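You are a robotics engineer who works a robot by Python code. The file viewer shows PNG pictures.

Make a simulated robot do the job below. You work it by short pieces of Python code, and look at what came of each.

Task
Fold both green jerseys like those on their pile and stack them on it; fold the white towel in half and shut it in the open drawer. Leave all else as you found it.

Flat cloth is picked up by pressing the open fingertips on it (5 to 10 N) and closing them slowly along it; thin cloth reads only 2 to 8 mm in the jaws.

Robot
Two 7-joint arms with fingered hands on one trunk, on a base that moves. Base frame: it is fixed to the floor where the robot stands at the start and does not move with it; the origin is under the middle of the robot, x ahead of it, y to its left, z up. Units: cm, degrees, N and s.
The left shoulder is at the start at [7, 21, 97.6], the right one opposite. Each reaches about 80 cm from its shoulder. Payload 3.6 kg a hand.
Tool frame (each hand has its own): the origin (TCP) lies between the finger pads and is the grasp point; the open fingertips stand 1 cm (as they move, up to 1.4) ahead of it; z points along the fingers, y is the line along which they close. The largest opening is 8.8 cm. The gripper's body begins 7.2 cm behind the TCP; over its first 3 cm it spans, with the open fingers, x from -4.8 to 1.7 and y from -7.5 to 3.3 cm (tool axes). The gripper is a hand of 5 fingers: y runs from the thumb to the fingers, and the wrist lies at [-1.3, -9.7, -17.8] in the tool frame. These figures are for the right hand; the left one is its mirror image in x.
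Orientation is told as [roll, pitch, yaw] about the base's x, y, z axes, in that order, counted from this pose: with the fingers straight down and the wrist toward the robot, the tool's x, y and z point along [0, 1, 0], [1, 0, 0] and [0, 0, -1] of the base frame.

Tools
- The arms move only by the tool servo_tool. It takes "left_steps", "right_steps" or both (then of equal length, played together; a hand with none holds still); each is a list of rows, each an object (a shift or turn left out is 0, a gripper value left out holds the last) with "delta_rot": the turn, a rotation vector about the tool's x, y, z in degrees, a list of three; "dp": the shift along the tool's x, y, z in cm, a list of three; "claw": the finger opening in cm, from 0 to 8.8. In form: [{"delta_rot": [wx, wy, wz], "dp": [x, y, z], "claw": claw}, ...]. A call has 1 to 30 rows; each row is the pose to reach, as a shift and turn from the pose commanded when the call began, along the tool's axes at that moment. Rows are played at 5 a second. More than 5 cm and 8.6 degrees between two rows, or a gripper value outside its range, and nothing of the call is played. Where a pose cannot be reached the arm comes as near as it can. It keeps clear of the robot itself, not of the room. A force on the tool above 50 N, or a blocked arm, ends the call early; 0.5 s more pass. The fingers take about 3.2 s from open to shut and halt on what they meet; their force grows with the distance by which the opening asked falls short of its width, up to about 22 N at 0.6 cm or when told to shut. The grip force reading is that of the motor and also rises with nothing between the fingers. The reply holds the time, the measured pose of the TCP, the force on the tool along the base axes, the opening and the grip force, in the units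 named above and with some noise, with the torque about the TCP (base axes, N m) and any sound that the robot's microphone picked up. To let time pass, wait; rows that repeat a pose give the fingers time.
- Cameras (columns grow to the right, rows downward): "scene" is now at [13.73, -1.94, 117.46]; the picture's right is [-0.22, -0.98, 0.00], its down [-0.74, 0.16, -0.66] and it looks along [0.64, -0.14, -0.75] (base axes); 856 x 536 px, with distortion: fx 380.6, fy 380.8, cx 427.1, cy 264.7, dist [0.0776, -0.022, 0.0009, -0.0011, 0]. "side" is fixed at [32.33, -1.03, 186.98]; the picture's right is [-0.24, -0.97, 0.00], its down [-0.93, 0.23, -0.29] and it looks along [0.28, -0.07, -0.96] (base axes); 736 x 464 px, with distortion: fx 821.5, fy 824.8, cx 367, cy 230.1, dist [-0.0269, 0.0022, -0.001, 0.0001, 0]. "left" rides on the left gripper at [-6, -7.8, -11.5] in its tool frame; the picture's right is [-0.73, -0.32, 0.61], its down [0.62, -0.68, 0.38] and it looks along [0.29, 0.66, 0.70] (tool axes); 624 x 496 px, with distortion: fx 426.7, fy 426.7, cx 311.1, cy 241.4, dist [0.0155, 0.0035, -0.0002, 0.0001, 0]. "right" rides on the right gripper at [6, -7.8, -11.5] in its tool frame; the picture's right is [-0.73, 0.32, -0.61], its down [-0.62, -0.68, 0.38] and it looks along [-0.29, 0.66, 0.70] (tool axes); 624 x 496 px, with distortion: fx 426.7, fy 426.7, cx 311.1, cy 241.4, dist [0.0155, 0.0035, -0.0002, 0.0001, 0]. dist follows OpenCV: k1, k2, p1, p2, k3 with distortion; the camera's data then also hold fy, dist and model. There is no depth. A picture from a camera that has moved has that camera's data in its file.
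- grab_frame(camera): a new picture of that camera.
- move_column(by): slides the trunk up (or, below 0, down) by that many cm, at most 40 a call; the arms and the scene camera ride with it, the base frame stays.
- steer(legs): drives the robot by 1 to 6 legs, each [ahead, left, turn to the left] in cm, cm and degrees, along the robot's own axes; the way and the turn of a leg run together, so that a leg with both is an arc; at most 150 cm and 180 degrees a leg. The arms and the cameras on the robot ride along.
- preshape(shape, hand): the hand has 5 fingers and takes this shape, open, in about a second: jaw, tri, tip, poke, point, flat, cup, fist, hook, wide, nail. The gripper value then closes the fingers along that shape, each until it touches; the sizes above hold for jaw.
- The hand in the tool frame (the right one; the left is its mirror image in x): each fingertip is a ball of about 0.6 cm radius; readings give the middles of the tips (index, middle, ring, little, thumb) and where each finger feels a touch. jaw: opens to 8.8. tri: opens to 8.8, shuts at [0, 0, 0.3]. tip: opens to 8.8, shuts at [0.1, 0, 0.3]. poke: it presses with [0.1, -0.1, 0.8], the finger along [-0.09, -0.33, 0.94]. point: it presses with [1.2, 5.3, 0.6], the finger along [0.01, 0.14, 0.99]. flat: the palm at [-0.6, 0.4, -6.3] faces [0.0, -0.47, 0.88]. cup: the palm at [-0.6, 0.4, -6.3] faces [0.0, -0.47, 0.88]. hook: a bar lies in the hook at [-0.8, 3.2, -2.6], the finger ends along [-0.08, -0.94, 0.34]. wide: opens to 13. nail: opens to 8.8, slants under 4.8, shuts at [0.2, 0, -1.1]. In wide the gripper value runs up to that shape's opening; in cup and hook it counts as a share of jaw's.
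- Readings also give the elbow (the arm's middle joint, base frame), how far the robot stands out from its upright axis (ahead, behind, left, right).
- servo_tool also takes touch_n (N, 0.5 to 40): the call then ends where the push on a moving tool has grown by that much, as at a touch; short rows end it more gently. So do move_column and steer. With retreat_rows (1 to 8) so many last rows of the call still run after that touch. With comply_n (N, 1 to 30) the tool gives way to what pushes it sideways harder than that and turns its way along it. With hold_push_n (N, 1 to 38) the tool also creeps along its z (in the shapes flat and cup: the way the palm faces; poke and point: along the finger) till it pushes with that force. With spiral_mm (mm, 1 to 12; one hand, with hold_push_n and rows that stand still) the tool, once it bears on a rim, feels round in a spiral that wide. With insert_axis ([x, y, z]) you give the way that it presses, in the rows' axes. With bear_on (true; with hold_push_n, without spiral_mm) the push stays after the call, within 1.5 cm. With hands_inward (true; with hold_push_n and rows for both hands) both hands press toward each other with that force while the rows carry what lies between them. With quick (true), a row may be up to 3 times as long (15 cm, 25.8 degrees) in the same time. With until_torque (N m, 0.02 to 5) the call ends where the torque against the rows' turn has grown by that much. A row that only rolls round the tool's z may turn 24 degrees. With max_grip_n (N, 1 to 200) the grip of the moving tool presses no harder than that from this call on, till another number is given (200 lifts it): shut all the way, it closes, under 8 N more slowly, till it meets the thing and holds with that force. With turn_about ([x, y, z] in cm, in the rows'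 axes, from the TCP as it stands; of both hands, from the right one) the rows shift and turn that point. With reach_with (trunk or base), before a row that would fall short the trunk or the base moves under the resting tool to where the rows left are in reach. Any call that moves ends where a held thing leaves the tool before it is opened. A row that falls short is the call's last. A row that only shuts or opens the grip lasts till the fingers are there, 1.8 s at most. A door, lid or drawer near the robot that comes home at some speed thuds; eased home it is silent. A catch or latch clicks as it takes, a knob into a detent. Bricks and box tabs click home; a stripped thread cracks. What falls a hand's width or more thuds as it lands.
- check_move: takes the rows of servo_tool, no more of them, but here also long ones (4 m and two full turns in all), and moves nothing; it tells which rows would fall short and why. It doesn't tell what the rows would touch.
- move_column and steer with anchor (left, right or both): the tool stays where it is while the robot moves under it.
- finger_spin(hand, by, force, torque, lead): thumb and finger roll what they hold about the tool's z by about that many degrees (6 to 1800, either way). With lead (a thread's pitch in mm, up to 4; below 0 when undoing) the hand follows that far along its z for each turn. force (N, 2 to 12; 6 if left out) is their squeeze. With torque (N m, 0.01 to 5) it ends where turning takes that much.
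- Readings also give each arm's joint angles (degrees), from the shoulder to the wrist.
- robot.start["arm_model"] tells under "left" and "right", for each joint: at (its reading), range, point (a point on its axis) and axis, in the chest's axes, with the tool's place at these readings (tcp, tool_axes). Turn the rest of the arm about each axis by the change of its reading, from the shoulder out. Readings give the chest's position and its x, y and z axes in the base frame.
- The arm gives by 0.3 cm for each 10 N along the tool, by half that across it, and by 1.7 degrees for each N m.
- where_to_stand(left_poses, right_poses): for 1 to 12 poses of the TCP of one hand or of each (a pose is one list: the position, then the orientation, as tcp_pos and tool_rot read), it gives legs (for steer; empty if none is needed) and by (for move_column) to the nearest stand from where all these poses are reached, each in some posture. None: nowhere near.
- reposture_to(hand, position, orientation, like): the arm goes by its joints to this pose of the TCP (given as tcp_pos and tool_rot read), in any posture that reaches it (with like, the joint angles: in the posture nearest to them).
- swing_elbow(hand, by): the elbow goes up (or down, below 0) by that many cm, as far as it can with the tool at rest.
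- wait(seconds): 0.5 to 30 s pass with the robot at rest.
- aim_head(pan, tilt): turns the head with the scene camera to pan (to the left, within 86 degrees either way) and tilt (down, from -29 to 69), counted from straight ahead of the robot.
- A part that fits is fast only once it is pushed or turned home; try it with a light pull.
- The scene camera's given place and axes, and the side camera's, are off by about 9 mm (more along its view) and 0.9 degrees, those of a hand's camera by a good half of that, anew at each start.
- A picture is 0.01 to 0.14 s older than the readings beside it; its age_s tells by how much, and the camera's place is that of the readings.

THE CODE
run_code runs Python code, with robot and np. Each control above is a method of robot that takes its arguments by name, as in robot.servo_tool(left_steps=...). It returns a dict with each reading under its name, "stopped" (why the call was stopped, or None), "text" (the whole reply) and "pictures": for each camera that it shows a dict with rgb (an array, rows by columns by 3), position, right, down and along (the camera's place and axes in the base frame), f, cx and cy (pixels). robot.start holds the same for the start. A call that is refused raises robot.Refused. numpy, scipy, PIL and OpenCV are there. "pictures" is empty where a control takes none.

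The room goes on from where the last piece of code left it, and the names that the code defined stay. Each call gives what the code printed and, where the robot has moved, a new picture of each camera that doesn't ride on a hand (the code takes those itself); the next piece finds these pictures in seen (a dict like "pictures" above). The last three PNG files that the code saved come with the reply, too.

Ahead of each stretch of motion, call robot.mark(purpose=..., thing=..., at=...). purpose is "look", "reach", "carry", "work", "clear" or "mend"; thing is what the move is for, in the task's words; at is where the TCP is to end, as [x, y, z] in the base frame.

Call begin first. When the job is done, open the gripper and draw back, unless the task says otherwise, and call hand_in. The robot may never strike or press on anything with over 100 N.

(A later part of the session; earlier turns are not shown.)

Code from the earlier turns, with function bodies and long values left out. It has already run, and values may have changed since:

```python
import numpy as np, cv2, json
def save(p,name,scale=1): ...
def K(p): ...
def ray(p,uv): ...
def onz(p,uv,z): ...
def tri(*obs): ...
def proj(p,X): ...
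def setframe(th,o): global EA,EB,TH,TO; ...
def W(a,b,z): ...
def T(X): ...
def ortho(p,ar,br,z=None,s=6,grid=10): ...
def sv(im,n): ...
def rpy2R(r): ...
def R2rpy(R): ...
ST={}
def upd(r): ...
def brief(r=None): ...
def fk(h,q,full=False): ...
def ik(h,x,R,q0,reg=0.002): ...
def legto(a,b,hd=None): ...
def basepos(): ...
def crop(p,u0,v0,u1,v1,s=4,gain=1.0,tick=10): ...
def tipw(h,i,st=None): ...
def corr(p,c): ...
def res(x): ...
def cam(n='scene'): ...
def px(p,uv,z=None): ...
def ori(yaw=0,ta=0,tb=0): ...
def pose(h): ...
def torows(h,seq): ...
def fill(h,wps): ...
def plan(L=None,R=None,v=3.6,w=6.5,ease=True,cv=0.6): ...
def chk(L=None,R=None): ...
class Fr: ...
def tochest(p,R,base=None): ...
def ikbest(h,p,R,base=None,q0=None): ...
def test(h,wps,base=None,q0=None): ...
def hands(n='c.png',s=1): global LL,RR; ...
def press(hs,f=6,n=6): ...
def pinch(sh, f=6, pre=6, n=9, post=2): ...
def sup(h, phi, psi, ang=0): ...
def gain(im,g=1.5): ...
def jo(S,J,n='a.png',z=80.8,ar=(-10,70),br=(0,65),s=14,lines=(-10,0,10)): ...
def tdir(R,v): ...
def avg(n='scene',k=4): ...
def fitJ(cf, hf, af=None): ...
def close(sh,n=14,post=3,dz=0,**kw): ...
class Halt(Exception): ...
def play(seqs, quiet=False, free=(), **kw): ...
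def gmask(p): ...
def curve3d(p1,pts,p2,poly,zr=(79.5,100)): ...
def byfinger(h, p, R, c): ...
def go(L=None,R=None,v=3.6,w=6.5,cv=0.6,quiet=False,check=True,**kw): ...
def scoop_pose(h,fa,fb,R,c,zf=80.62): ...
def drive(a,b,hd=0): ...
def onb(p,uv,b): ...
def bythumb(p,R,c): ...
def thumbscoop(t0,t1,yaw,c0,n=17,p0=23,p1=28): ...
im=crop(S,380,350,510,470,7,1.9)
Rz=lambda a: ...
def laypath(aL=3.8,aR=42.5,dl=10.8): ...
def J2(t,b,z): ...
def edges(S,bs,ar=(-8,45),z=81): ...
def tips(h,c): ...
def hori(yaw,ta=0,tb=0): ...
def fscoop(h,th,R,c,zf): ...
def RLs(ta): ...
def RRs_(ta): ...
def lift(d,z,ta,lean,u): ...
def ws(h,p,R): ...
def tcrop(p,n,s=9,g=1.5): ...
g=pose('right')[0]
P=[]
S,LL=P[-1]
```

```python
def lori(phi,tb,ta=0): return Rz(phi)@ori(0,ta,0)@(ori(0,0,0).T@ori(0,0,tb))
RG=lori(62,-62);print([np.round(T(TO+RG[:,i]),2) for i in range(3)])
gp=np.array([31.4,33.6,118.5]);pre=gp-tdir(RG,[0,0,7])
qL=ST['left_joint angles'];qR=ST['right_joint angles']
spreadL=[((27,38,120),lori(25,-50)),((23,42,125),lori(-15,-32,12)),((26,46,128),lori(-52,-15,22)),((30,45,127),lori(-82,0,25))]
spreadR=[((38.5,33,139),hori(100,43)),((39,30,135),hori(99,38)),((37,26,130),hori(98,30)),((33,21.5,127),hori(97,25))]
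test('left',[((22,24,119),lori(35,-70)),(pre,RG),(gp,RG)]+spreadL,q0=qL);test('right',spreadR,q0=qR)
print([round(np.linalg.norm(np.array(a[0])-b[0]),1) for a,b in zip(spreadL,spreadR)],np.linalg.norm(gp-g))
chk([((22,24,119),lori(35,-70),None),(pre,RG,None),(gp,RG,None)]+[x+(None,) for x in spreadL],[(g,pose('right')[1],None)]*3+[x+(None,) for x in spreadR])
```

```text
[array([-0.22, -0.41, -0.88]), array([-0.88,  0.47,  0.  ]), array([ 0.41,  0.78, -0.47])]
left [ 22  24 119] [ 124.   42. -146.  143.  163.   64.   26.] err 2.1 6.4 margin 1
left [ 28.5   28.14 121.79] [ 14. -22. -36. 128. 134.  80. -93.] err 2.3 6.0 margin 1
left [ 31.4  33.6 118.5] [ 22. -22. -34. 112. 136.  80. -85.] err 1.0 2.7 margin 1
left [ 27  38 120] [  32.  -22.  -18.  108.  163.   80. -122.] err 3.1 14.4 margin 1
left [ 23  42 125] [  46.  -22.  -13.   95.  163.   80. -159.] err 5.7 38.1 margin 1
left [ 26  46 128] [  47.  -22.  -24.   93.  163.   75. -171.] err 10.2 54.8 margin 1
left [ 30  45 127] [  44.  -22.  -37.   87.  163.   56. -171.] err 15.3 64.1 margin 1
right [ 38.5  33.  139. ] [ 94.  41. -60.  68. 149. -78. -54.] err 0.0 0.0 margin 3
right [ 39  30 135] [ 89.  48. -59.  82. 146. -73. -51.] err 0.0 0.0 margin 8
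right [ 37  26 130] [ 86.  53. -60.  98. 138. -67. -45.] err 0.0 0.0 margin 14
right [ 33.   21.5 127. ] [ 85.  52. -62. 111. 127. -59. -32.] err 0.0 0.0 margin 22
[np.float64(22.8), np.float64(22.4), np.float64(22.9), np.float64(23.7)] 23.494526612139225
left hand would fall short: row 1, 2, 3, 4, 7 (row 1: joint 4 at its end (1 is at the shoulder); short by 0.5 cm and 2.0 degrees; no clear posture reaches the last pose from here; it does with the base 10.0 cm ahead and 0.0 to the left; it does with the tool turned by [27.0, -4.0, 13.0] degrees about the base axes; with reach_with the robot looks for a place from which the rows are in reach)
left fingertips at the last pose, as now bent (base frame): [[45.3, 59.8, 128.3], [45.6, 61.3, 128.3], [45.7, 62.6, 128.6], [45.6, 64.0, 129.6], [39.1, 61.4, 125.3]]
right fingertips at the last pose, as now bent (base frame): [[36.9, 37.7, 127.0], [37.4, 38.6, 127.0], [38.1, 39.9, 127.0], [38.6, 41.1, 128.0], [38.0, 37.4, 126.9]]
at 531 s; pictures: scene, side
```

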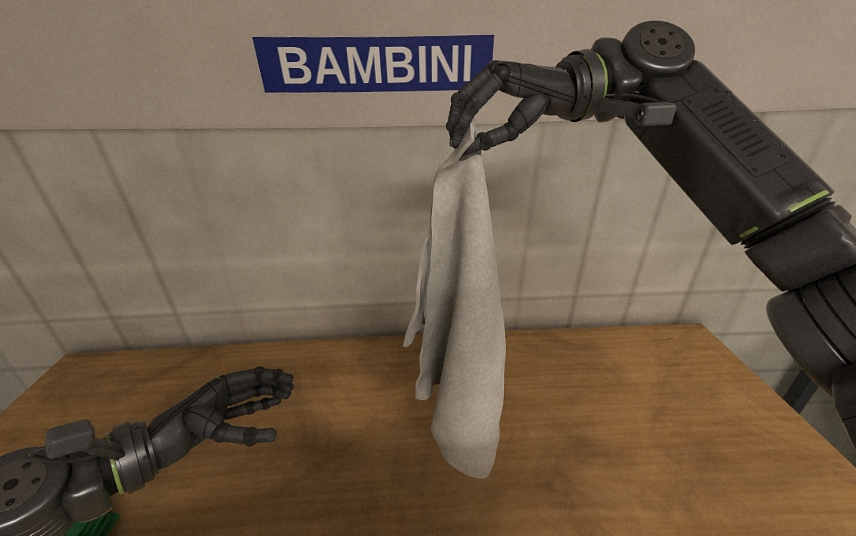

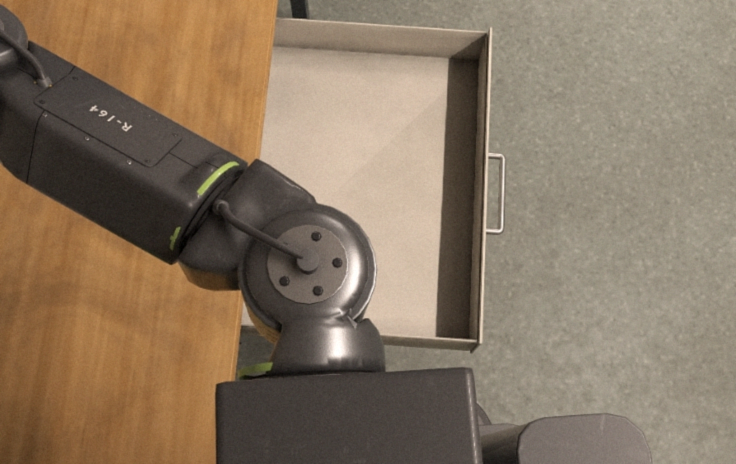

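```python
for phi,p in [(62,(31.4,33.6,118.5)),(45,(31.4,33.6,118.5)),(30,(32,37.5,118.5)),(17,(33,38.4,118.5))]:
    for tb in (-62,-85):
        print(phi,tb,end=' ');test('left',[(p,lori(phi,tb))],q0=[40,50,-50,115,0,-50,80])
def sph(h,p,R_):
    return robot.check_move(**{h+'_steps':torows(h,[(np.array(p,float),R_,None)])})['text'][:300]
for phi in (17,30):
    RG=lori(phi,-65);gp=np.array([33,38.4,118.5]);pre=gp-tdir(RG,[0,0,7])
    L=[((20,30,117),lori(phi/2,-72),None),(pre,RG,None),(gp,RG,None),((27,41,121),lori(-5,-50,5),None),((25,44,125),lori(-30,-32,12),None),((27,47,127),lori(-58,-15,22),None),((30,46,126),lori(-82,0,25),None)]
    R=[((38,34,141),hori(55,45),None)]*3+[((38.5,33,139),hori(62,43),None),((39,30,135),hori(75,38),None),((37,26,130),hori(88,30),None),((33,22.5,126),hori(97,25),None)]
    chk(L,R);test('left',[x[:2] for x in L],q0=qL)
```

```text
62 -62 left [ 31.4  33.6 118.5] [ 22. -22. -34. 112. -44. -80.  95.] err 1.0 2.7 margin 1
62 -85 left [ 31.4  33.6 118.5] [ 21. -10. -42. 113. -49. -67. 124.] err 0.0 0.0 margin 13
45 -62 left [ 31.4  33.6 118.5] [ 24. -22. -27. 117. -23. -80.  78.] err 0.0 0.0 margin 1
45 -85 left [ 31.4  33.6 118.5] [ 24.   1. -39. 118. -23. -59. 117.] err 0.0 0.0 margin 22
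30 -62 left [ 32.   37.5 118.5] [ 61.  21. -59. 108.  19. -66. 120.] err 0.0 0.0 margin 15
30 -85 left [ 32.   37.5 118.5] [ 33.   9. -37. 108.   3. -46. 110.] err 0.0 0.0 margin 32
17 -62 left [ 33.   38.4 118.5] [ 61.  21. -55. 101.  35. -54. 102.] err 0.0 0.0 margin 27
17 -85 left [ 33.   38.4 118.5] [ 41.  15. -41. 101.  28. -35.  99.] err 0.0 0.0 margin 38
left hand would fall short: row 6, 7 (row 6: the arm is stretched; short by 1.4 cm and 10.0 degrees; no clear posture reaches the last pose from here; it does with the base 10.0 cm ahead and 0.0 to the left; it does with the tool turned by [27.0, -4.0, 13.0] degrees about the base axes; with reach_with the robot looks for a place from which the rows are in reach)
left fingertips at the last pose, as now bent (base frame): [[45.6, 60.8, 127.3], [45.9, 62.3, 127.3], [46.0, 63.6, 127.6], [45.9, 64.9, 128.6], [39.4, 62.3, 124.3]]
right fingertips at the last pose, as now bent (base frame): [[37.2, 38.7, 126.0], [37.7, 39.6, 126.0], [38.4, 40.9, 126.0], [38.9, 42.0, 127.0], [38.3, 38.4, 125.9]]
left [ 20  30 117] [ 42.  50. -43. 118.  65. -33.  81.] err 0.0 0.0 margin 26
left [ 26.93  36.55 121.46] [ 62.  33. -54. 109.  43. -50. 103.] err 0.0 0.0 margin 31
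left [ 33.   38.4 118.5] [ 61.  23. -58. 101.  34. -50. 106.] err 0.0 0.0 margin 31
left [ 27  41 121] [ 74.  27. -59.  82.  81. -49.  50.] err 0.0 0.0 margin 32
left [ 25  44 125] [ 92.  18. -70.  52. 112. -60.  -1.] err 0.0 0.0 margin 21
left [ 27  47 127] [ 99.  -2. -66.  11. 123. -75. -50.] err 1.3 1.7 margin 6
left [ 30  46 126] [ 98.  -5. -66.  11. 127. -79. -72.] err 2.0 2.6 margin 2
left hand would fall short: row 6, 7 (row 6: the arm is stretched; short by 1.4 cm and 10.0 degrees; no clear posture reaches the last pose from here; it does with the base 10.0 cm ahead and 0.0 to the left; it does with the tool turned by [27.0, -4.0, 13.0] degrees about the base axes; with reach_with the robot looks for a place from which the rows are in reach)
left fingertips at the last pose, as now bent (base frame): [[45.6, 60.8, 127.3], [45.9, 62.3, 127.3], [46.0, 63.6, 127.6], [45.9, 64.9, 128.6], [39.4, 62.3, 124.3]]
right fingertips at the last pose, as now bent (base frame): [[37.2, 38.7, 126.0], [37.7, 39.6, 126.0], [38.4, 40.9, 126.0], [38.9, 42.0, 127.0], [38.3, 38.4, 125.9]]
left [ 20  30 117] [ 33.  43. -32. 122.  50. -43.  88.] err 0.0 0.0 margin 22
left [ 27.51  35.23 121.46] [ 63.  31. -57. 117.  24. -65. 123.] err 0.0 0.0 margin 16
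left [ 33.   38.4 118.5] [ 63.  21. -62. 106.  17. -62. 124.] err 0.0 0.0 margin 19
left [ 27  41 121] [ 73.  26. -57.  82.  79. -50.  49.] err 0.0 0.0 margin 31
left [ 25  44 125] [ 92.  18. -70.  52. 112. -60.  -1.] err 0.0 0.0 margin 21
left [ 27  47 127] [ 99.  -2. -67.  11. 124. -75. -50.] err 1.3 1.7 margin 6
left [ 30  46 126] [ 98.  -5. -65.  11. 126. -79. -72.] err 2.0 2.6 margin 2
at 531 s; pictures: scene, side
```

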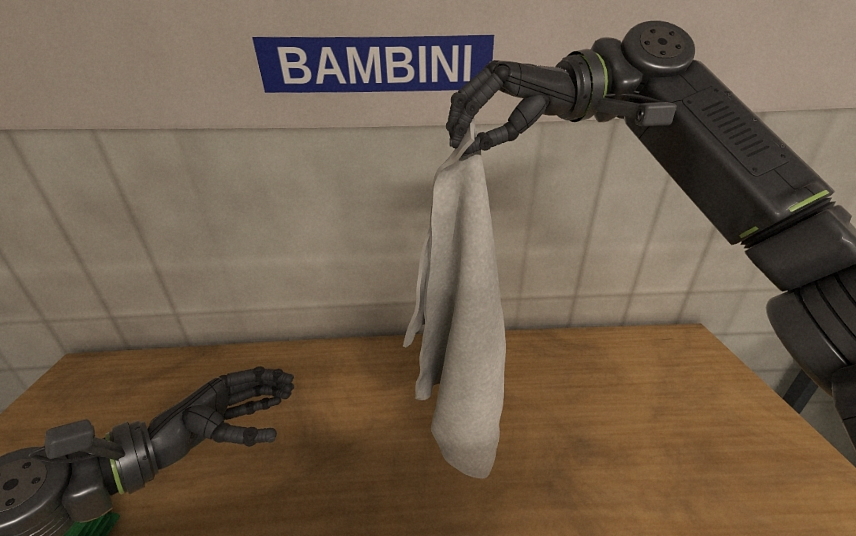

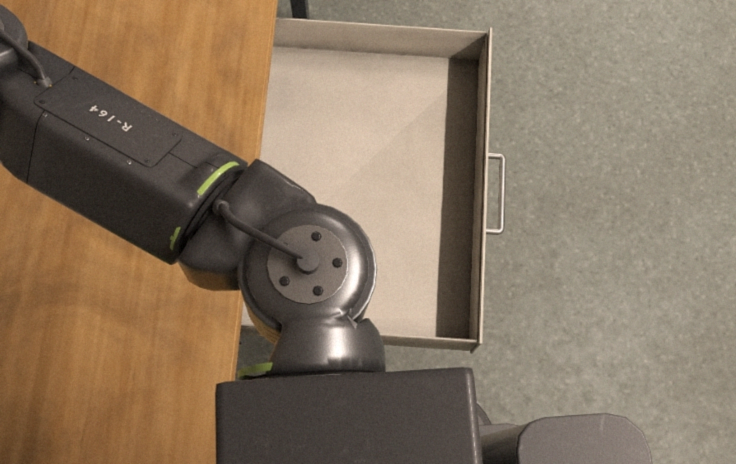

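```python
def acc(bs,aN=68,aF=92,lean=10,ta=0):
    return [((aF,b,z),lori(-180,lean,ta*k)) for b,z,k in bs],[((aN,b,z),hori(0,ta*k)) for b,z,k in bs]
bs=[(-25,112,1),(-22,105,1),(-12,96,.6),(-3,89,.3),(-10,80,0),(-21,69,0)]
for base in [(33,-22,-90,112),(35,-22,-80,112),(35,-24,-70,112),(35,-22,-90,106)]:
    print(base);L,R=acc(bs,ta=20)
    test('left',L,base=base,q0=[92,18,-70,52,112,-60,-30]);test('right',R,base=base,q0=[85,52,-62,111,127,-59,-32])
```

```text
(33, -22, -90, 112)
left [ 92 -25 112] [ 96.  22. -74.  68. 121. -61. -49.] err 0.0 0.0 margin 20
left [ 92 -22 105] [ 87.  28. -73.  75. 119. -58. -53.] err 0.0 0.0 margin 23
left [ 92 -12  96] [ 83.  39. -79.  77. 120. -59. -64.] err 0.0 0.0 margin 22
left [92 -3 89] [ 79.  46. -85.  73. 122. -61. -78.] err 0.0 0.0 margin 20
left [ 92 -10  80] [ 71.  35. -85.  70. 108. -53. -70.] err 0.0 0.0 margin 28
left [ 92 -21  69] [ 59.  12. -79.  46.  99. -47. -76.] err 0.0 0.0 margin 34
right [ 68 -25 112] [ 92.  53. -65. 126. 121. -55. -15.] err 0.0 0.0 margin 18
right [ 68 -22 105] [ 85.  49. -71. 130. 108. -48. -12.] err 0.0 0.0 margin 14
right [ 68 -12  96] [ 84.  27. -85. 121.  82. -46.   5.] err 0.0 0.0 margin 23
right [68 -3 89] [ 79.   7. -92. 104.  72. -47.  10.] err 0.0 0.0 margin 30
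right [ 68 -10  80] [ 69.  16. -95. 107.  65. -49.   4.] err 0.0 0.0 margin 32
right [ 68 -21  69] [ 50.  34. -91. 106.  63. -43. -20.] err 0.0 0.0 margin 38
(35, -22, -80, 112)
left [ 92 -25 112] [ 96.   8. -74.  60. 123. -62. -53.] err 0.0 0.0 margin 19
left [ 92 -22 105] [ 88.  14. -74.  68. 120. -59. -56.] err 0.0 0.0 margin 22
left [ 92 -12  96] [ 84.  25. -81.  71. 121. -61. -67.] err 0.0 0.0 margin 20
left [92 -3 89] [ 81.  32. -87.  66. 123. -62. -79.] err 0.0 0.0 margin 19
left [ 92 -10  80] [ 73.  21. -88.  63. 109. -55. -73.] err 0.0 0.0 margin 26
left [ 92 -21  69] [ 60.  -4. -82.  33. 102. -50. -84.] err 0.0 0.0 margin 19
right [ 68 -25 112] [ 90.  69. -58. 137. 122. -55.  -8.] err 0.0 0.0 margin 7
right [ 68 -22 105] [ 83.  66. -66. 142. 105. -46.  -4.] err 0.0 0.0 margin 2
right [ 68 -12  96] [ 82.  39. -84. 134.  73. -48.  18.] err 0.0 0.0 margin 10
right [68 -3 89] [ 80.  18. -92. 116.  62. -49.  24.] err 0.0 0.0 margin 28
right [ 68 -10  80] [ 68.  28. -96. 119.  55. -50.  17.] err 0.0 0.0 margin 25
right [ 68 -21  69] [ 45.  46. -90. 117.  51. -39.  -6.] err 0.0 0.0 margin 27
(35, -24, -70, 112)
left [ 92 -25 112] [ 99.  -8. -75.  41. 131. -68. -65.] err 0.0 0.0 margin 13
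left [ 92 -22 105] [ 90.  -1. -76.  51. 127. -64. -67.] err 0.0 0.0 margin 17
left [ 92 -12  96] [ 86.   9. -84.  53. 128. -66. -77.] err 0.0 0.0 margin 15
left [92 -3 89] [ 84.  13. -91.  46. 130. -69. -90.] err 0.0 0.0 margin 12
left [ 92 -10  80] [ 75.   3. -89.  43. 116. -61. -86.] err 0.0 0.0 margin 20
left [ 92 -21  69] [ 61. -21. -79.  11. 104. -54. -98.] err 1.6 1.7 margin 2
right [ 68 -25 112] [ 91.  80. -55. 143. 122. -54.  -2.] err 0.0 0.0 margin 1
right [ 68 -22 105] [ 87.  75. -69. 143. 108. -45.  -3.] err 1.7 2.2 margin 1
right [ 68 -12  96] [ 82.  48. -84. 139.  66. -49.  28.] err 0.0 0.0 margin 5
right [68 -3 89] [ 80.  26. -93. 121.  57. -50.  33.] err 0.0 0.0 margin 23
right [ 68 -10  80] [ 67.  36. -96. 124.  49. -51.  27.] err 0.0 0.0 margin 20
right [ 68 -21  69] [ 42.  53. -90. 121.  40. -37.   7.] err 0.0 0.0 margin 23
(35, -22, -90, 106)
left [ 92 -25 112] [104.  22. -75.  68. 125. -63. -45.] err 0.0 0.0 margin 18
left [ 92 -22 105] [ 95.  30. -74.  78. 122. -59. -47.] err 0.0 0.0 margin 22
left [ 92 -12  96] [ 91.  42. -82.  83. 123. -61. -58.] err 0.0 0.0 margin 20
left [92 -3 89] [ 89.  50. -89.  81. 125. -62. -71.] err 0.0 0.0 margin 19
left [ 92 -10  80] [ 79.  40. -89.  82. 109. -54. -62.] err 0.0 0.0 margin 27
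left [ 92 -21  69] [ 65.  21. -85.  67.  96. -46. -59.] err 0.0 0.0 margin 35
right [ 68 -25 112] [101.  51. -62. 123. 128. -59. -10.] err 0.0 0.0 margin 21
right [ 68 -22 105] [ 93.  49. -67. 130. 115. -51.  -7.] err 0.0 0.0 margin 14
right [ 68 -12  96] [ 94.  27. -84. 124.  90. -46.  11.] err 0.0 0.0 margin 20
right [68 -3 89] [ 91.   7. -91. 109.  79. -47.  17.] err 0.0 0.0 margin 30
right [ 68 -10  80] [ 80.  16. -97. 115.  70. -49.  14.] err 0.0 0.0 margin 29
right [ 68 -21  69] [ 58.  37. -94. 118.  61. -46.  -8.] err 0.0 0.0 margin 26
at 531 s; pictures: none, as the robot has not moved
```

```python
RG=lori(46,-82);gp=np.array([31.5,33.9,118.5]);pre=gp-tdir(RG,[0,0,6.5])
robot.mark(purpose="reach",thing="second corner of the white towel",at=W(*gp).tolist())
L=[((21,27,117),lori(20,-76),5.2),(pre,RG,4.6)]
chk(L+[(gp,RG,4.4)])
go(L=L,v=2.5,w=5)
P=[(cam('scene'),cam('left')) for i in range(2)];S,LL=P[-1]
im=crop(LL,0,0,624,496,2,1.2,20)
for X,c in((gp,(255,0,0)),):
    q=proj(LL,W(*X))[0];cv2.circle(im,(int(q[0]*2),int(q[1]*2)),5,c,-1)
sv(im,'a.png');sv(crop(S,330,230,490,420,5,1.4,10),'b.png')
```

```text
every row is in reach
left fingertips at the last pose, as now bent (base frame): [[38.9, 53.1, 119.0], [38.8, 53.0, 117.5], [38.3, 52.8, 116.3], [37.1, 52.3, 115.1], [42.3, 46.8, 118.5]]
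t 533.5 stop None base [24.45, -3.4, 79.4] chest z 127.36
  left T [ 23.46  27.7  118.09] rot [-77.4, -0.4, 102.5] F [-2.2, 0.7, 0.7] gap 4.92 gf 0.1 q [126.6, 31.7, -146.7, 135.2, 163.7, 61.2, 38.8]
  right T [ 38.02  33.99 141.04] rot [0.2, -45.4, 172.2] F [-0.7, 1.1, -1.9] gap 0.53 gf 21.8 q [94.3, 37.6, -55.1, 62.9, 147.1, -79.5, -52.6]
Traceback (most recent call last):
  File "code150", line 5, in <module>
    go(L=L,v=2.5,w=5)
    ~~^^^^^^^^^^^^^^^
  File "code49", line 8, in go
    return play(seqs,quiet,**kw)
  File "code35", line 23, in play
    brief();raise Halt(str(st)+str(err))
            ^^^^^^^^^^^^^^^^^^^^^^^^^^^^
Halt: None{'left': 4.12}
at 534 s; pictures: scene, side
```

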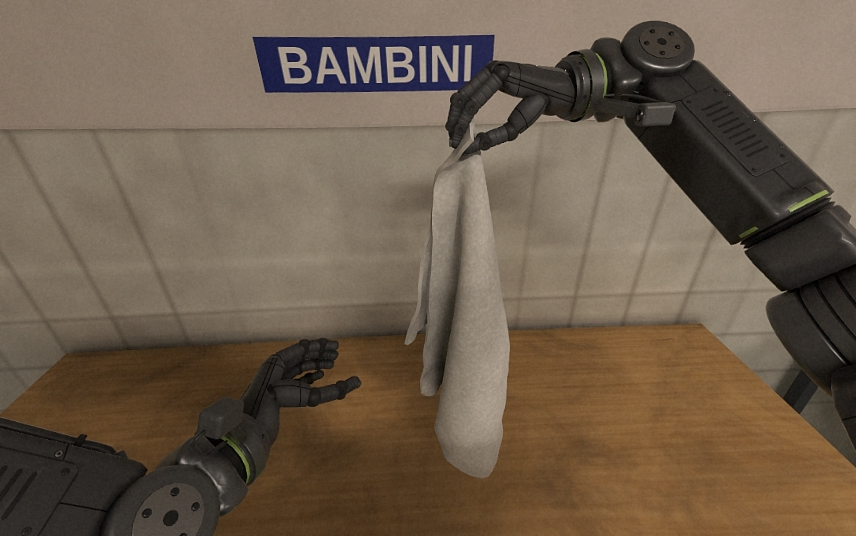

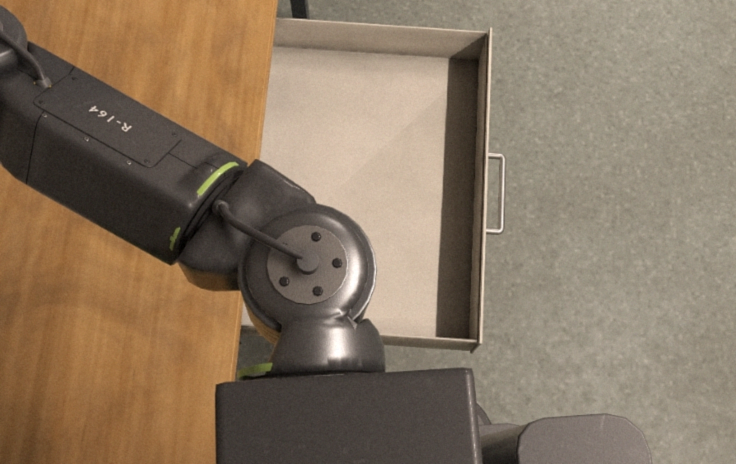

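```python
def fkT(h,q):
    x,B=fk(h,q);C=np.array(ST['chest axes']).T;return T(np.array(ST['chest position'])+C@x)
q0=np.array(ST['left_joint angles']);print(fkT('left',q0))
for tgt in [(pre,RG),((24,29,118),lori(32,-80))]:
    q1,e,ea,m=ikbest('left',tgt[0],tgt[1],None,[24,1,-39,118,-23,-59,117]);print('q1',q1.round(),e,m)
    for qs in (q0,np.array([49.6,66.2,-63.2,114.5,143.6,-15.1,10.1])):
        print([fkT('left',qs+(q1-qs)*u).round().tolist() for u in np.linspace(0,1,9)])
```

```text
[ 23.43  27.49 118.2 ]
q1 [ 16.  -0. -32. 132. -18. -66. 103.] 0.0017519798234957376 12.041082883348679
[[23.0, 27.0, 118.0], [37.0, 17.0, 118.0], [44.0, 5.0, 120.0], [46.0, -3.0, 122.0], [48.0, -6.0, 124.0], [49.0, -2.0, 126.0], [49.0, 7.0, 129.0], [42.0, 20.0, 127.0], [27.0, 29.0, 119.0]]
[[16.0, 26.0, 114.0], [23.0, 23.0, 113.0], [28.0, 20.0, 111.0], [31.0, 19.0, 111.0], [34.0, 20.0, 111.0], [36.0, 22.0, 112.0], [35.0, 24.0, 114.0], [33.0, 27.0, 117.0], [27.0, 29.0, 119.0]]
q1 [ 22.  24. -30. 132.  10. -56. 108.] 0.0013445301322002926 11.84021819822621
[[23.0, 27.0, 118.0], [35.0, 19.0, 119.0], [42.0, 10.0, 122.0], [44.0, 4.0, 124.0], [44.0, 2.0, 126.0], [44.0, 4.0, 126.0], [42.0, 11.0, 125.0], [36.0, 21.0, 123.0], [24.0, 29.0, 118.0]]
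[[16.0, 26.0, 114.0], [20.0, 23.0, 114.0], [24.0, 22.0, 113.0], [27.0, 21.0, 112.0], [28.0, 21.0, 112.0], [29.0, 22.0, 112.0], [29.0, 24.0, 114.0], [27.0, 27.0, 116.0], [24.0, 29.0, 118.0]]
at 534 s; pictures: none, as the robot has not moved
```

```python
for tgt,like in [(((17,28,116),lori(5,-72)),[42,50,-43,118,65,-33,81]),(((16,27,115),lori(0,-76)),[50,66,-63,114,110,-20,45]),(((20,30,117),lori(10,-70)),[70,50,-75,118,60,-35,95])]:
    q1,e,ea,m=ikbest('left',tgt[0],tgt[1],None,like);print('q1',q1.round(),round(e,2),round(m))
    print([fkT('left',q0+(q1-q0)*u).round().tolist() for u in np.linspace(0,1,9)])
test('left',[((20,26.5,116),lori(15,-78)),((16,26,114),lori(0,-80)),((16,28,115),lori(-4,-70))],q0=q0)
chk([((20,26.5,116),lori(15,-78),None),((16,26,114),lori(0,-80),None),((16,28,115),lori(-4,-70),None)])
```

```text
q1 [ 37.  56. -39. 117.  83. -30.  64.] 0.0 27
[[23.0, 27.0, 118.0], [31.0, 25.0, 119.0], [35.0, 22.0, 122.0], [36.0, 20.0, 125.0], [35.0, 20.0, 126.0], [33.0, 21.0, 126.0], [29.0, 23.0, 124.0], [24.0, 26.0, 120.0], [17.0, 28.0, 116.0]]
q1 [ 37.  59. -42. 114. 108. -27.  40.] 0.0 30
[[23.0, 27.0, 118.0], [30.0, 25.0, 119.0], [33.0, 24.0, 121.0], [34.0, 23.0, 123.0], [33.0, 23.0, 124.0], [31.0, 24.0, 124.0], [27.0, 25.0, 122.0], [22.0, 26.0, 119.0], [16.0, 27.0, 115.0]]
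q1 [ 59.  57. -63. 119.  56. -25.  98.] 0.0 25
[[23.0, 27.0, 118.0], [30.0, 25.0, 120.0], [34.0, 22.0, 122.0], [35.0, 20.0, 124.0], [35.0, 19.0, 125.0], [34.0, 20.0, 124.0], [31.0, 22.0, 122.0], [27.0, 26.0, 120.0], [20.0, 30.0, 117.0]]
left [ 20.   26.5 116. ] [ 104.   60. -125.  128.  146.   26.   25.] err 0.0 0.0 margin 16
left [ 16  26 114] [  92.   66. -115.  114.   43.   16.  120.] err 0.0 0.0 margin 30
left [ 16  28 115] [ 108.   60. -126.  109.   22.   17.  142.] err 0.0 0.0 margin 21
every row is in reach
left fingertips at the last pose, as now bent (base frame): [[25.2, 51.5, 115.4], [24.8, 51.8, 114.0], [24.1, 52.1, 112.8], [22.8, 52.8, 112.0], [22.7, 45.8, 114.9]]
at 538 s; pictures: scene, side
```

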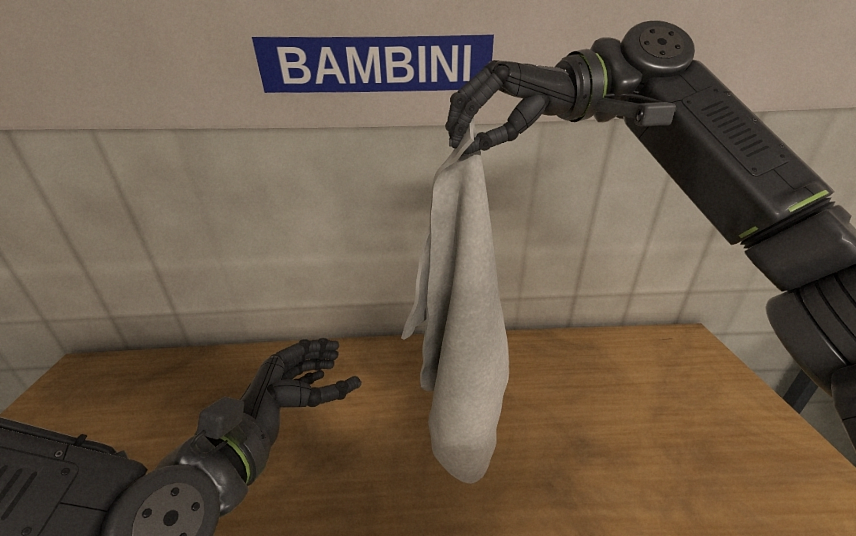

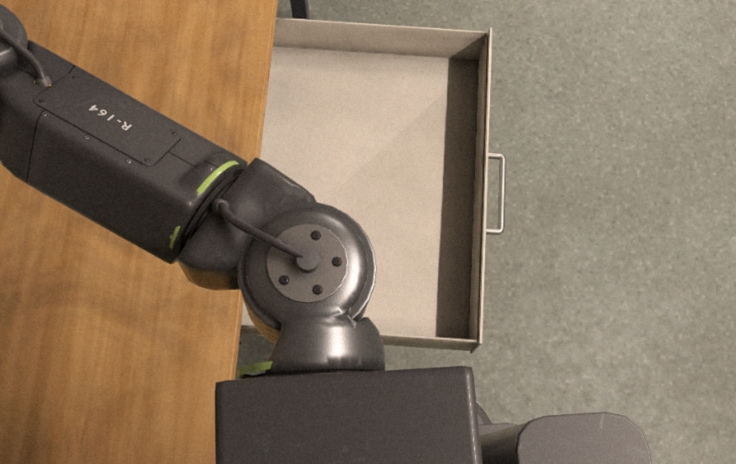

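```python
robot.mark(purpose="mend",thing="left wrist posture for the towel corner",at=W(17,27,115.5).tolist())
go(L=[((17,27,115.5),lori(2,-75),4.9)],v=2.5,w=5)
q0=np.array(ST['left_joint angles'])
for tgt in [((22,29.5,118),lori(22,-77)),((24.5,29,118.6),lori(35,-80))]:
    q1,e,ea,m=ikbest('left',tgt[0],tgt[1],None,[35,30,-42,125,15,-50,108]);print('q1',q1.round(),round(e,2),round(m))
    print([fkT('left',q0+(q1-q0)*u).round().tolist() for u in np.linspace(0,1,9)])
```

```text
t 540.6 stop None base [24.45, -3.4, 79.4] chest z 127.35
  left T [ 16.9   26.99 115.48] rot [-74.7, 0.1, 74.5] F [-2.5, 0.3, 0.2] gap 4.8 gf 0.1 q [65.0, 66.8, -76.3, 117.0, 118.7, -11.0, 38.0]
  right T [ 38.03  34.03 141.02] rot [0.3, -45.4, 172.2] F [-0.7, 1.1, -1.8] gap 0.53 gf 22.1 q [94.3, 37.5, -55.1, 62.8, 147.1, -79.5, -52.6]
  rows 8 err {'left': 0.11}
q1 [ 30.  37. -32. 128.  31. -46. 104.] 0.0 16
[[17.0, 27.0, 116.0], [20.0, 25.0, 115.0], [22.0, 25.0, 115.0], [24.0, 24.0, 115.0], [25.0, 24.0, 115.0], [26.0, 25.0, 116.0], [25.0, 26.0, 116.0], [24.0, 28.0, 117.0], [22.0, 29.0, 118.0]]
q1 [ 23.  21. -31. 133.   5. -61. 111.] 0.0 11
[[17.0, 27.0, 116.0], [22.0, 24.0, 114.0], [25.0, 23.0, 113.0], [28.0, 22.0, 113.0], [30.0, 22.0, 113.0], [31.0, 23.0, 114.0], [31.0, 25.0, 115.0], [28.0, 27.0, 117.0], [25.0, 29.0, 119.0]]
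at 541 s; pictures: scene, side
```

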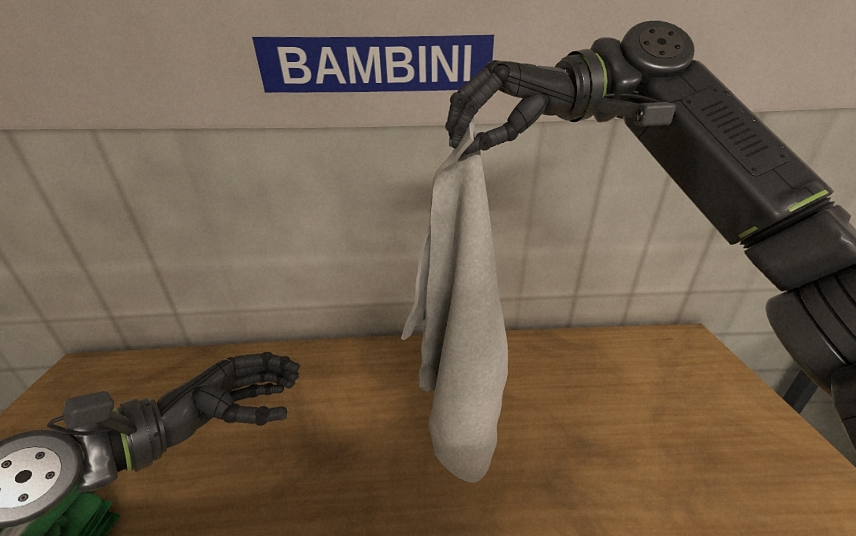

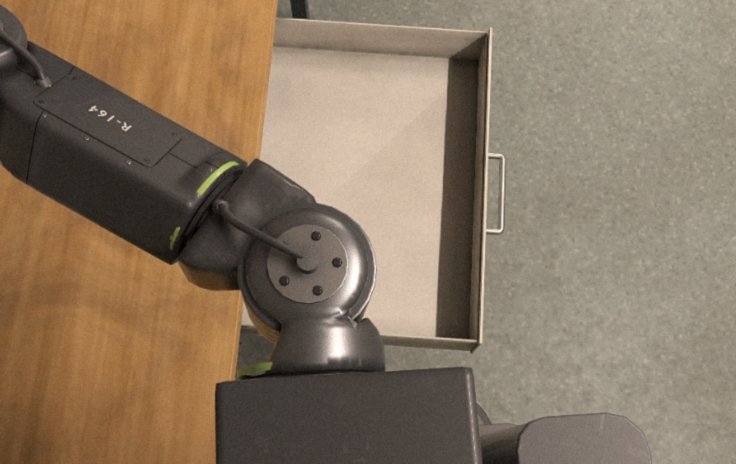

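```python
tp,tR=(22,29.5,118),lori(22,-77)
upd(robot.reposture_to(hand='left',position=[float(x) for x in W(*tp)],orientation=[float(x) for x in R2rpy(tR)],like=[30,37,-32,128,31,-46,104]));brief()
assert ST['left_joint angles'][5]<-20
robot.mark(purpose="reach",thing="second corner of the white towel",at=W(*gp).tolist())
pre=gp-tdir(RG,[0,0,6.0])
go(L=[(pre,RG,4.6)],v=2.2,w=5)
P=[(cam('scene'),cam('left')) for i in range(4)];S,LL=P[-1]
ims=[]
for p in P:
    im=crop(p[1],200,160,480,496,2,1.2,20);q=proj(p[1],W(*gp))[0];cv2.circle(im,(int((q[0]-200)*2),int((q[1]-160)*2)),5,(255,0,0),-1);ims.append(im)
sv(np.hstack(ims[::3]),'a.png');sv(np.hstack([crop(p[0],350,270,470,420,4,1.4,10) for p in P[::3]]),'b.png')
```

```text
t 544.2 stop None base [24.45, -3.39, 79.4] chest z 127.38
  left T [ 21.99  29.5  118.03] rot [-77.1, 0.3, 94.5] F [-2.3, 0.6, 0.1] gap 4.8 gf 0.1 q [54.2, 54.1, -62.6, 128.1, 15.6, -36.3, 139.0]
  right T [ 38.02  34.01 141.03] rot [0.2, -45.4, 172.2] F [-0.6, 1.0, -1.4] gap 0.53 gf 21.6 q [94.2, 37.6, -55.1, 62.9, 147.1, -79.5, -52.6]
t 546.3 stop None base [24.45, -3.39, 79.4] chest z 127.39
  left T [ 27.43  29.63 119.27] rot [-82.0, 0.0, 118.4] F [-2.3, 0.8, 0.5] gap 4.66 gf 0.1 q [44.6, 27.2, -60.1, 131.4, -15.1, -77.4, 144.7]
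  right T [ 38.12  34.01 141.03] rot [0.2, -45.4, 172.2] F [-1.4, 1.3, -1.8] gap 0.53 gf 22.0 q [94.2, 37.6, -55.1, 62.9, 147.1, -79.5, -52.6]
  rows 7 err {'left': 0.09}
at 547 s; pictures: scene, side, a.png, b.png
```

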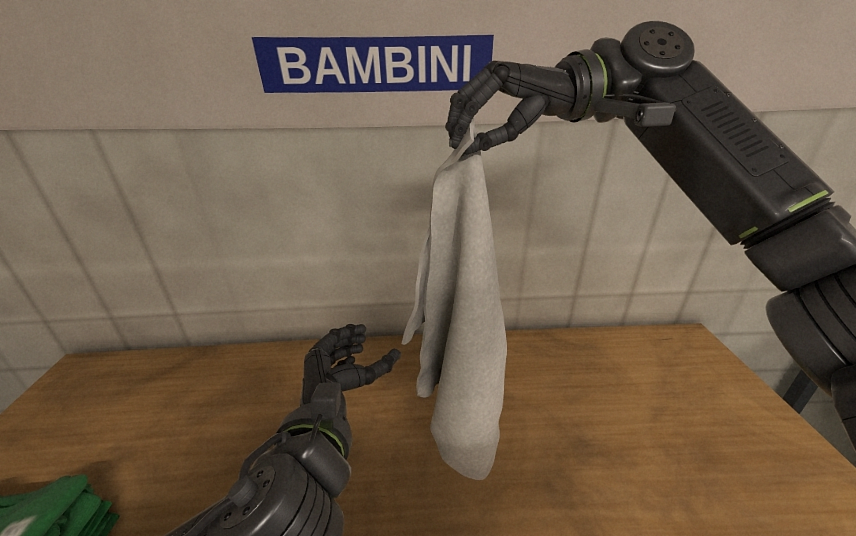

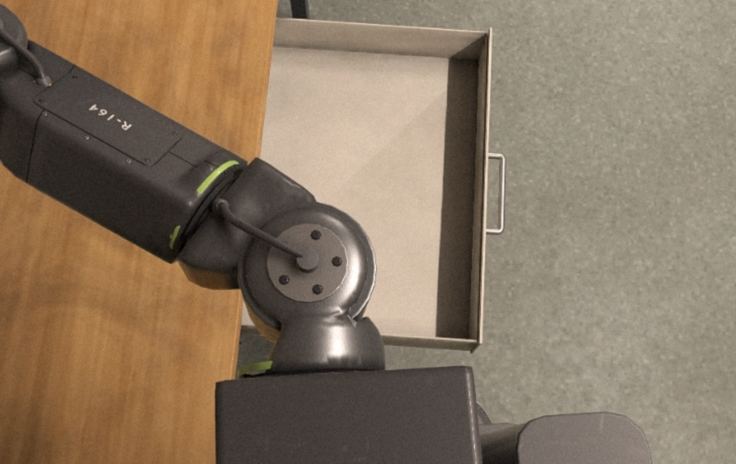

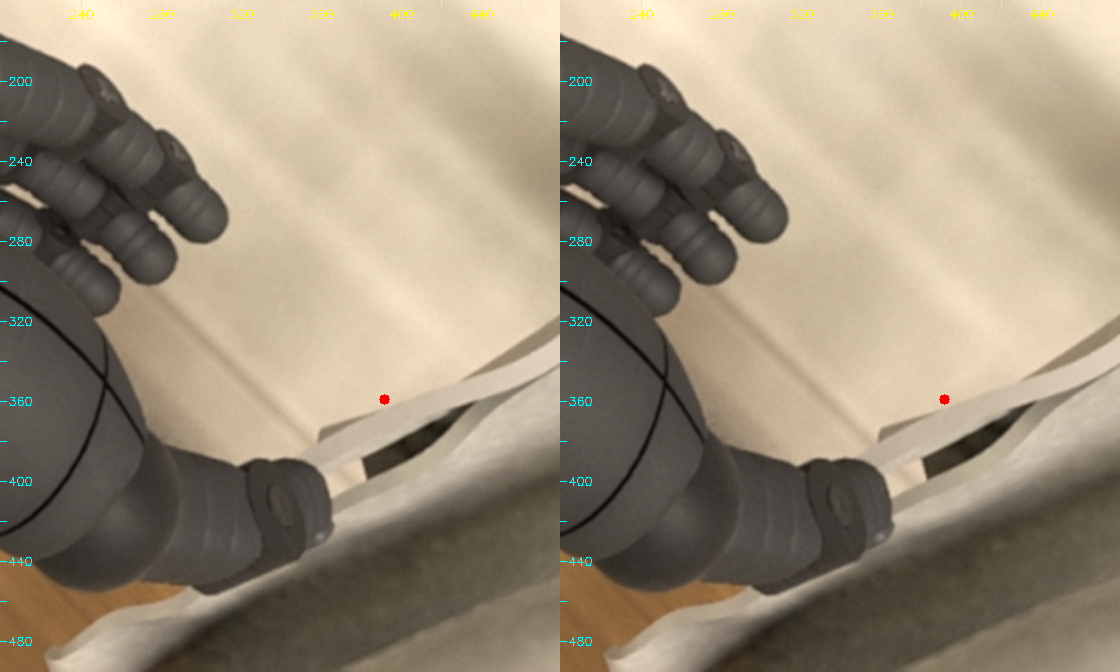

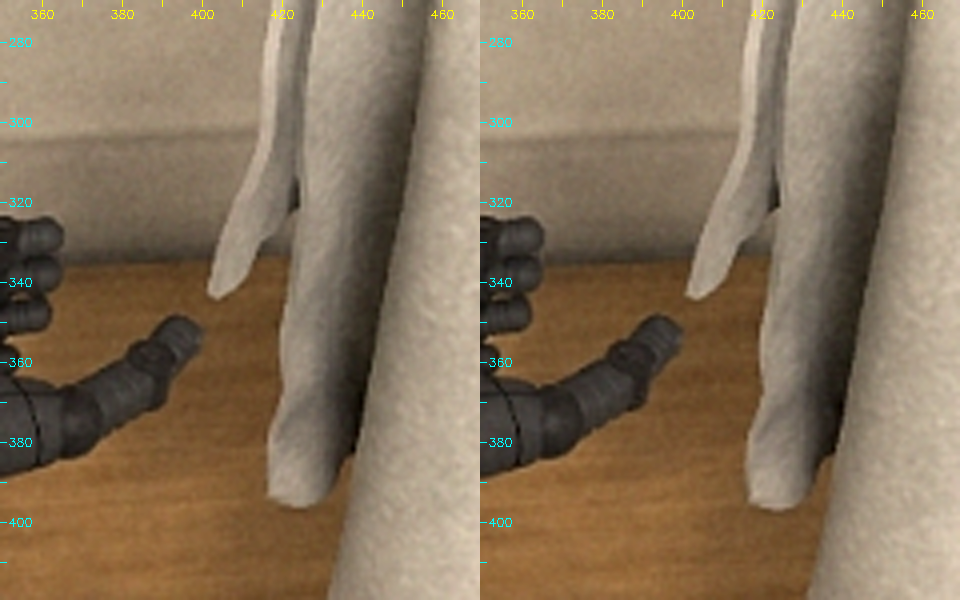

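```python
gp=np.array([31.8,33.6,118.5])
go(L=[(gp,RG,4.0)],v=1.8,quiet=True);LL=cam('left');sv(crop(LL,160,160,480,496,2,1.2,20),'b.png')
close({'left':0},n=8,post=3)
LL=cam('left');sv(crop(LL,160,160,480,496,2,1.2,20),'a.png');S=cam('scene');sv(crop(S,330,230,490,420,5,1.4,10),'c.png')
```

```text
t 553.6 stop None base [24.45, -3.39, 79.4] chest z 127.37
  left T [ 31.72  33.6  118.55] rot [-82.0, 0.0, 118.4] F [-1.6, 0.9, 0.9] gap 0.31 gf 22.1 q [39.3, 13.3, -53.9, 119.1, -19.7, -71.1, 135.4]
  right T [ 38.15  34.03 141.01] rot [0.3, -45.4, 172.2] F [-1.2, 0.7, -2.0] gap 0.53 gf 22.2 q [94.2, 37.6, -55.1, 62.9, 147.1, -79.5, -52.6]
at 554 s; pictures: scene, side, b.png, a.png, c.png
```

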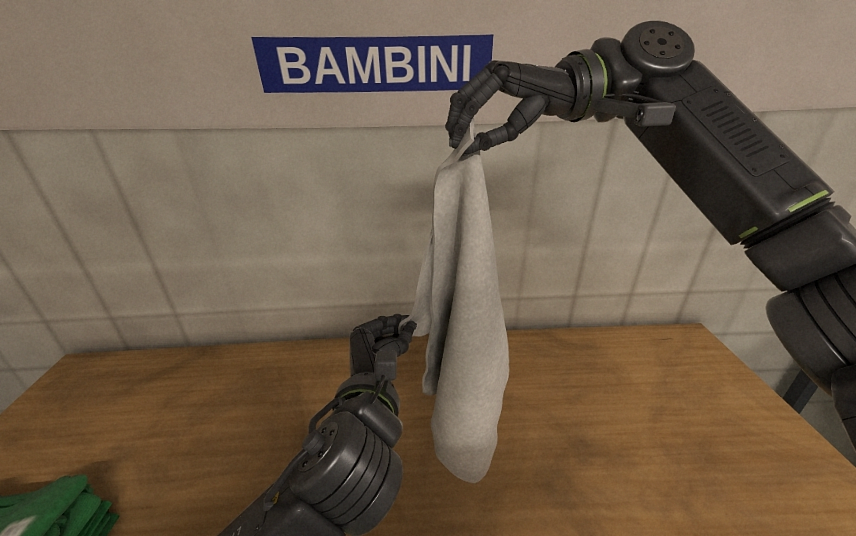

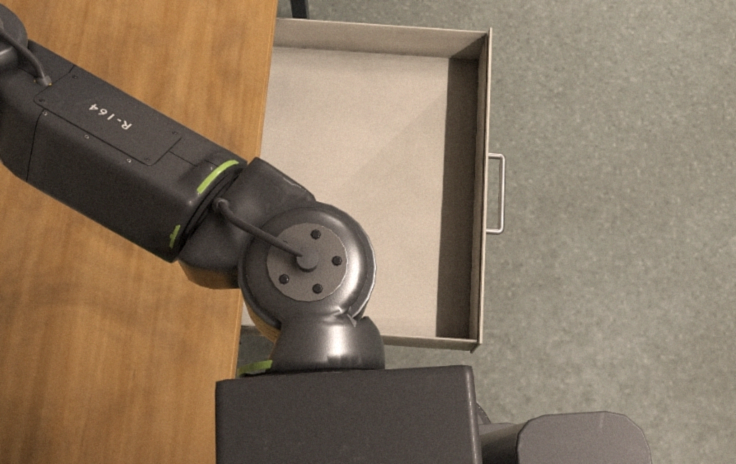

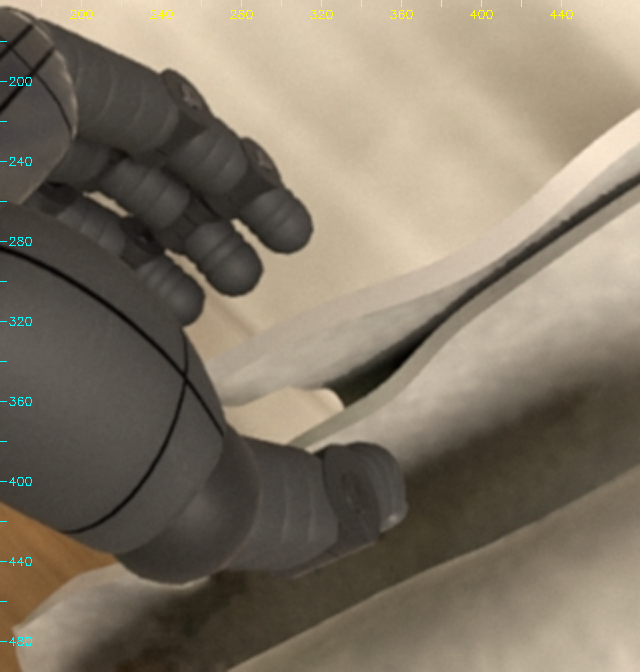

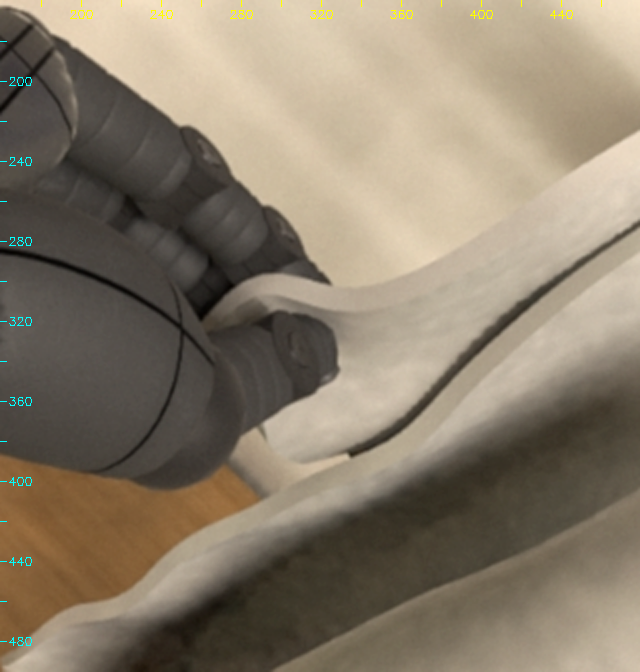

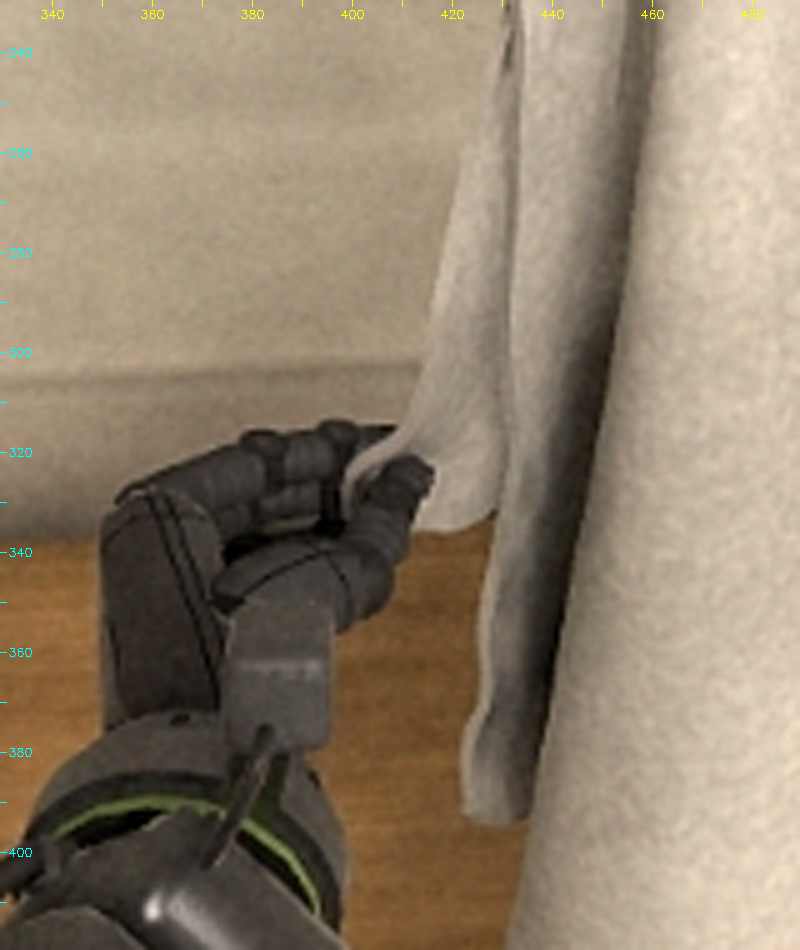

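```python
print(brief())
```

```text
t 553.6 stop None base [24.45, -3.39, 79.4] chest z 127.37
  left T [ 31.72  33.6  118.55] rot [-82.0, 0.0, 118.4] F [-1.6, 0.9, 0.9] gap 0.31 gf 22.1 q [39.3, 13.3, -53.9, 119.1, -19.7, -71.1, 135.4]
  right T [ 38.15  34.03 141.01] rot [0.3, -45.4, 172.2] F [-1.2, 0.7, -2.0] gap 0.53 gf 22.2 q [94.2, 37.6, -55.1, 62.9, 147.1, -79.5, -52.6]
None
at 554 s; pictures: none, as the robot has not moved
```

```python
S=avg('scene',2);D=avg('side',2)
sv(S['rgb'],'a.png');sv(D['rgb'],'b.png');hands('c.png')
```

```text
at 556 s; pictures: a.png, b.png, c.png
```

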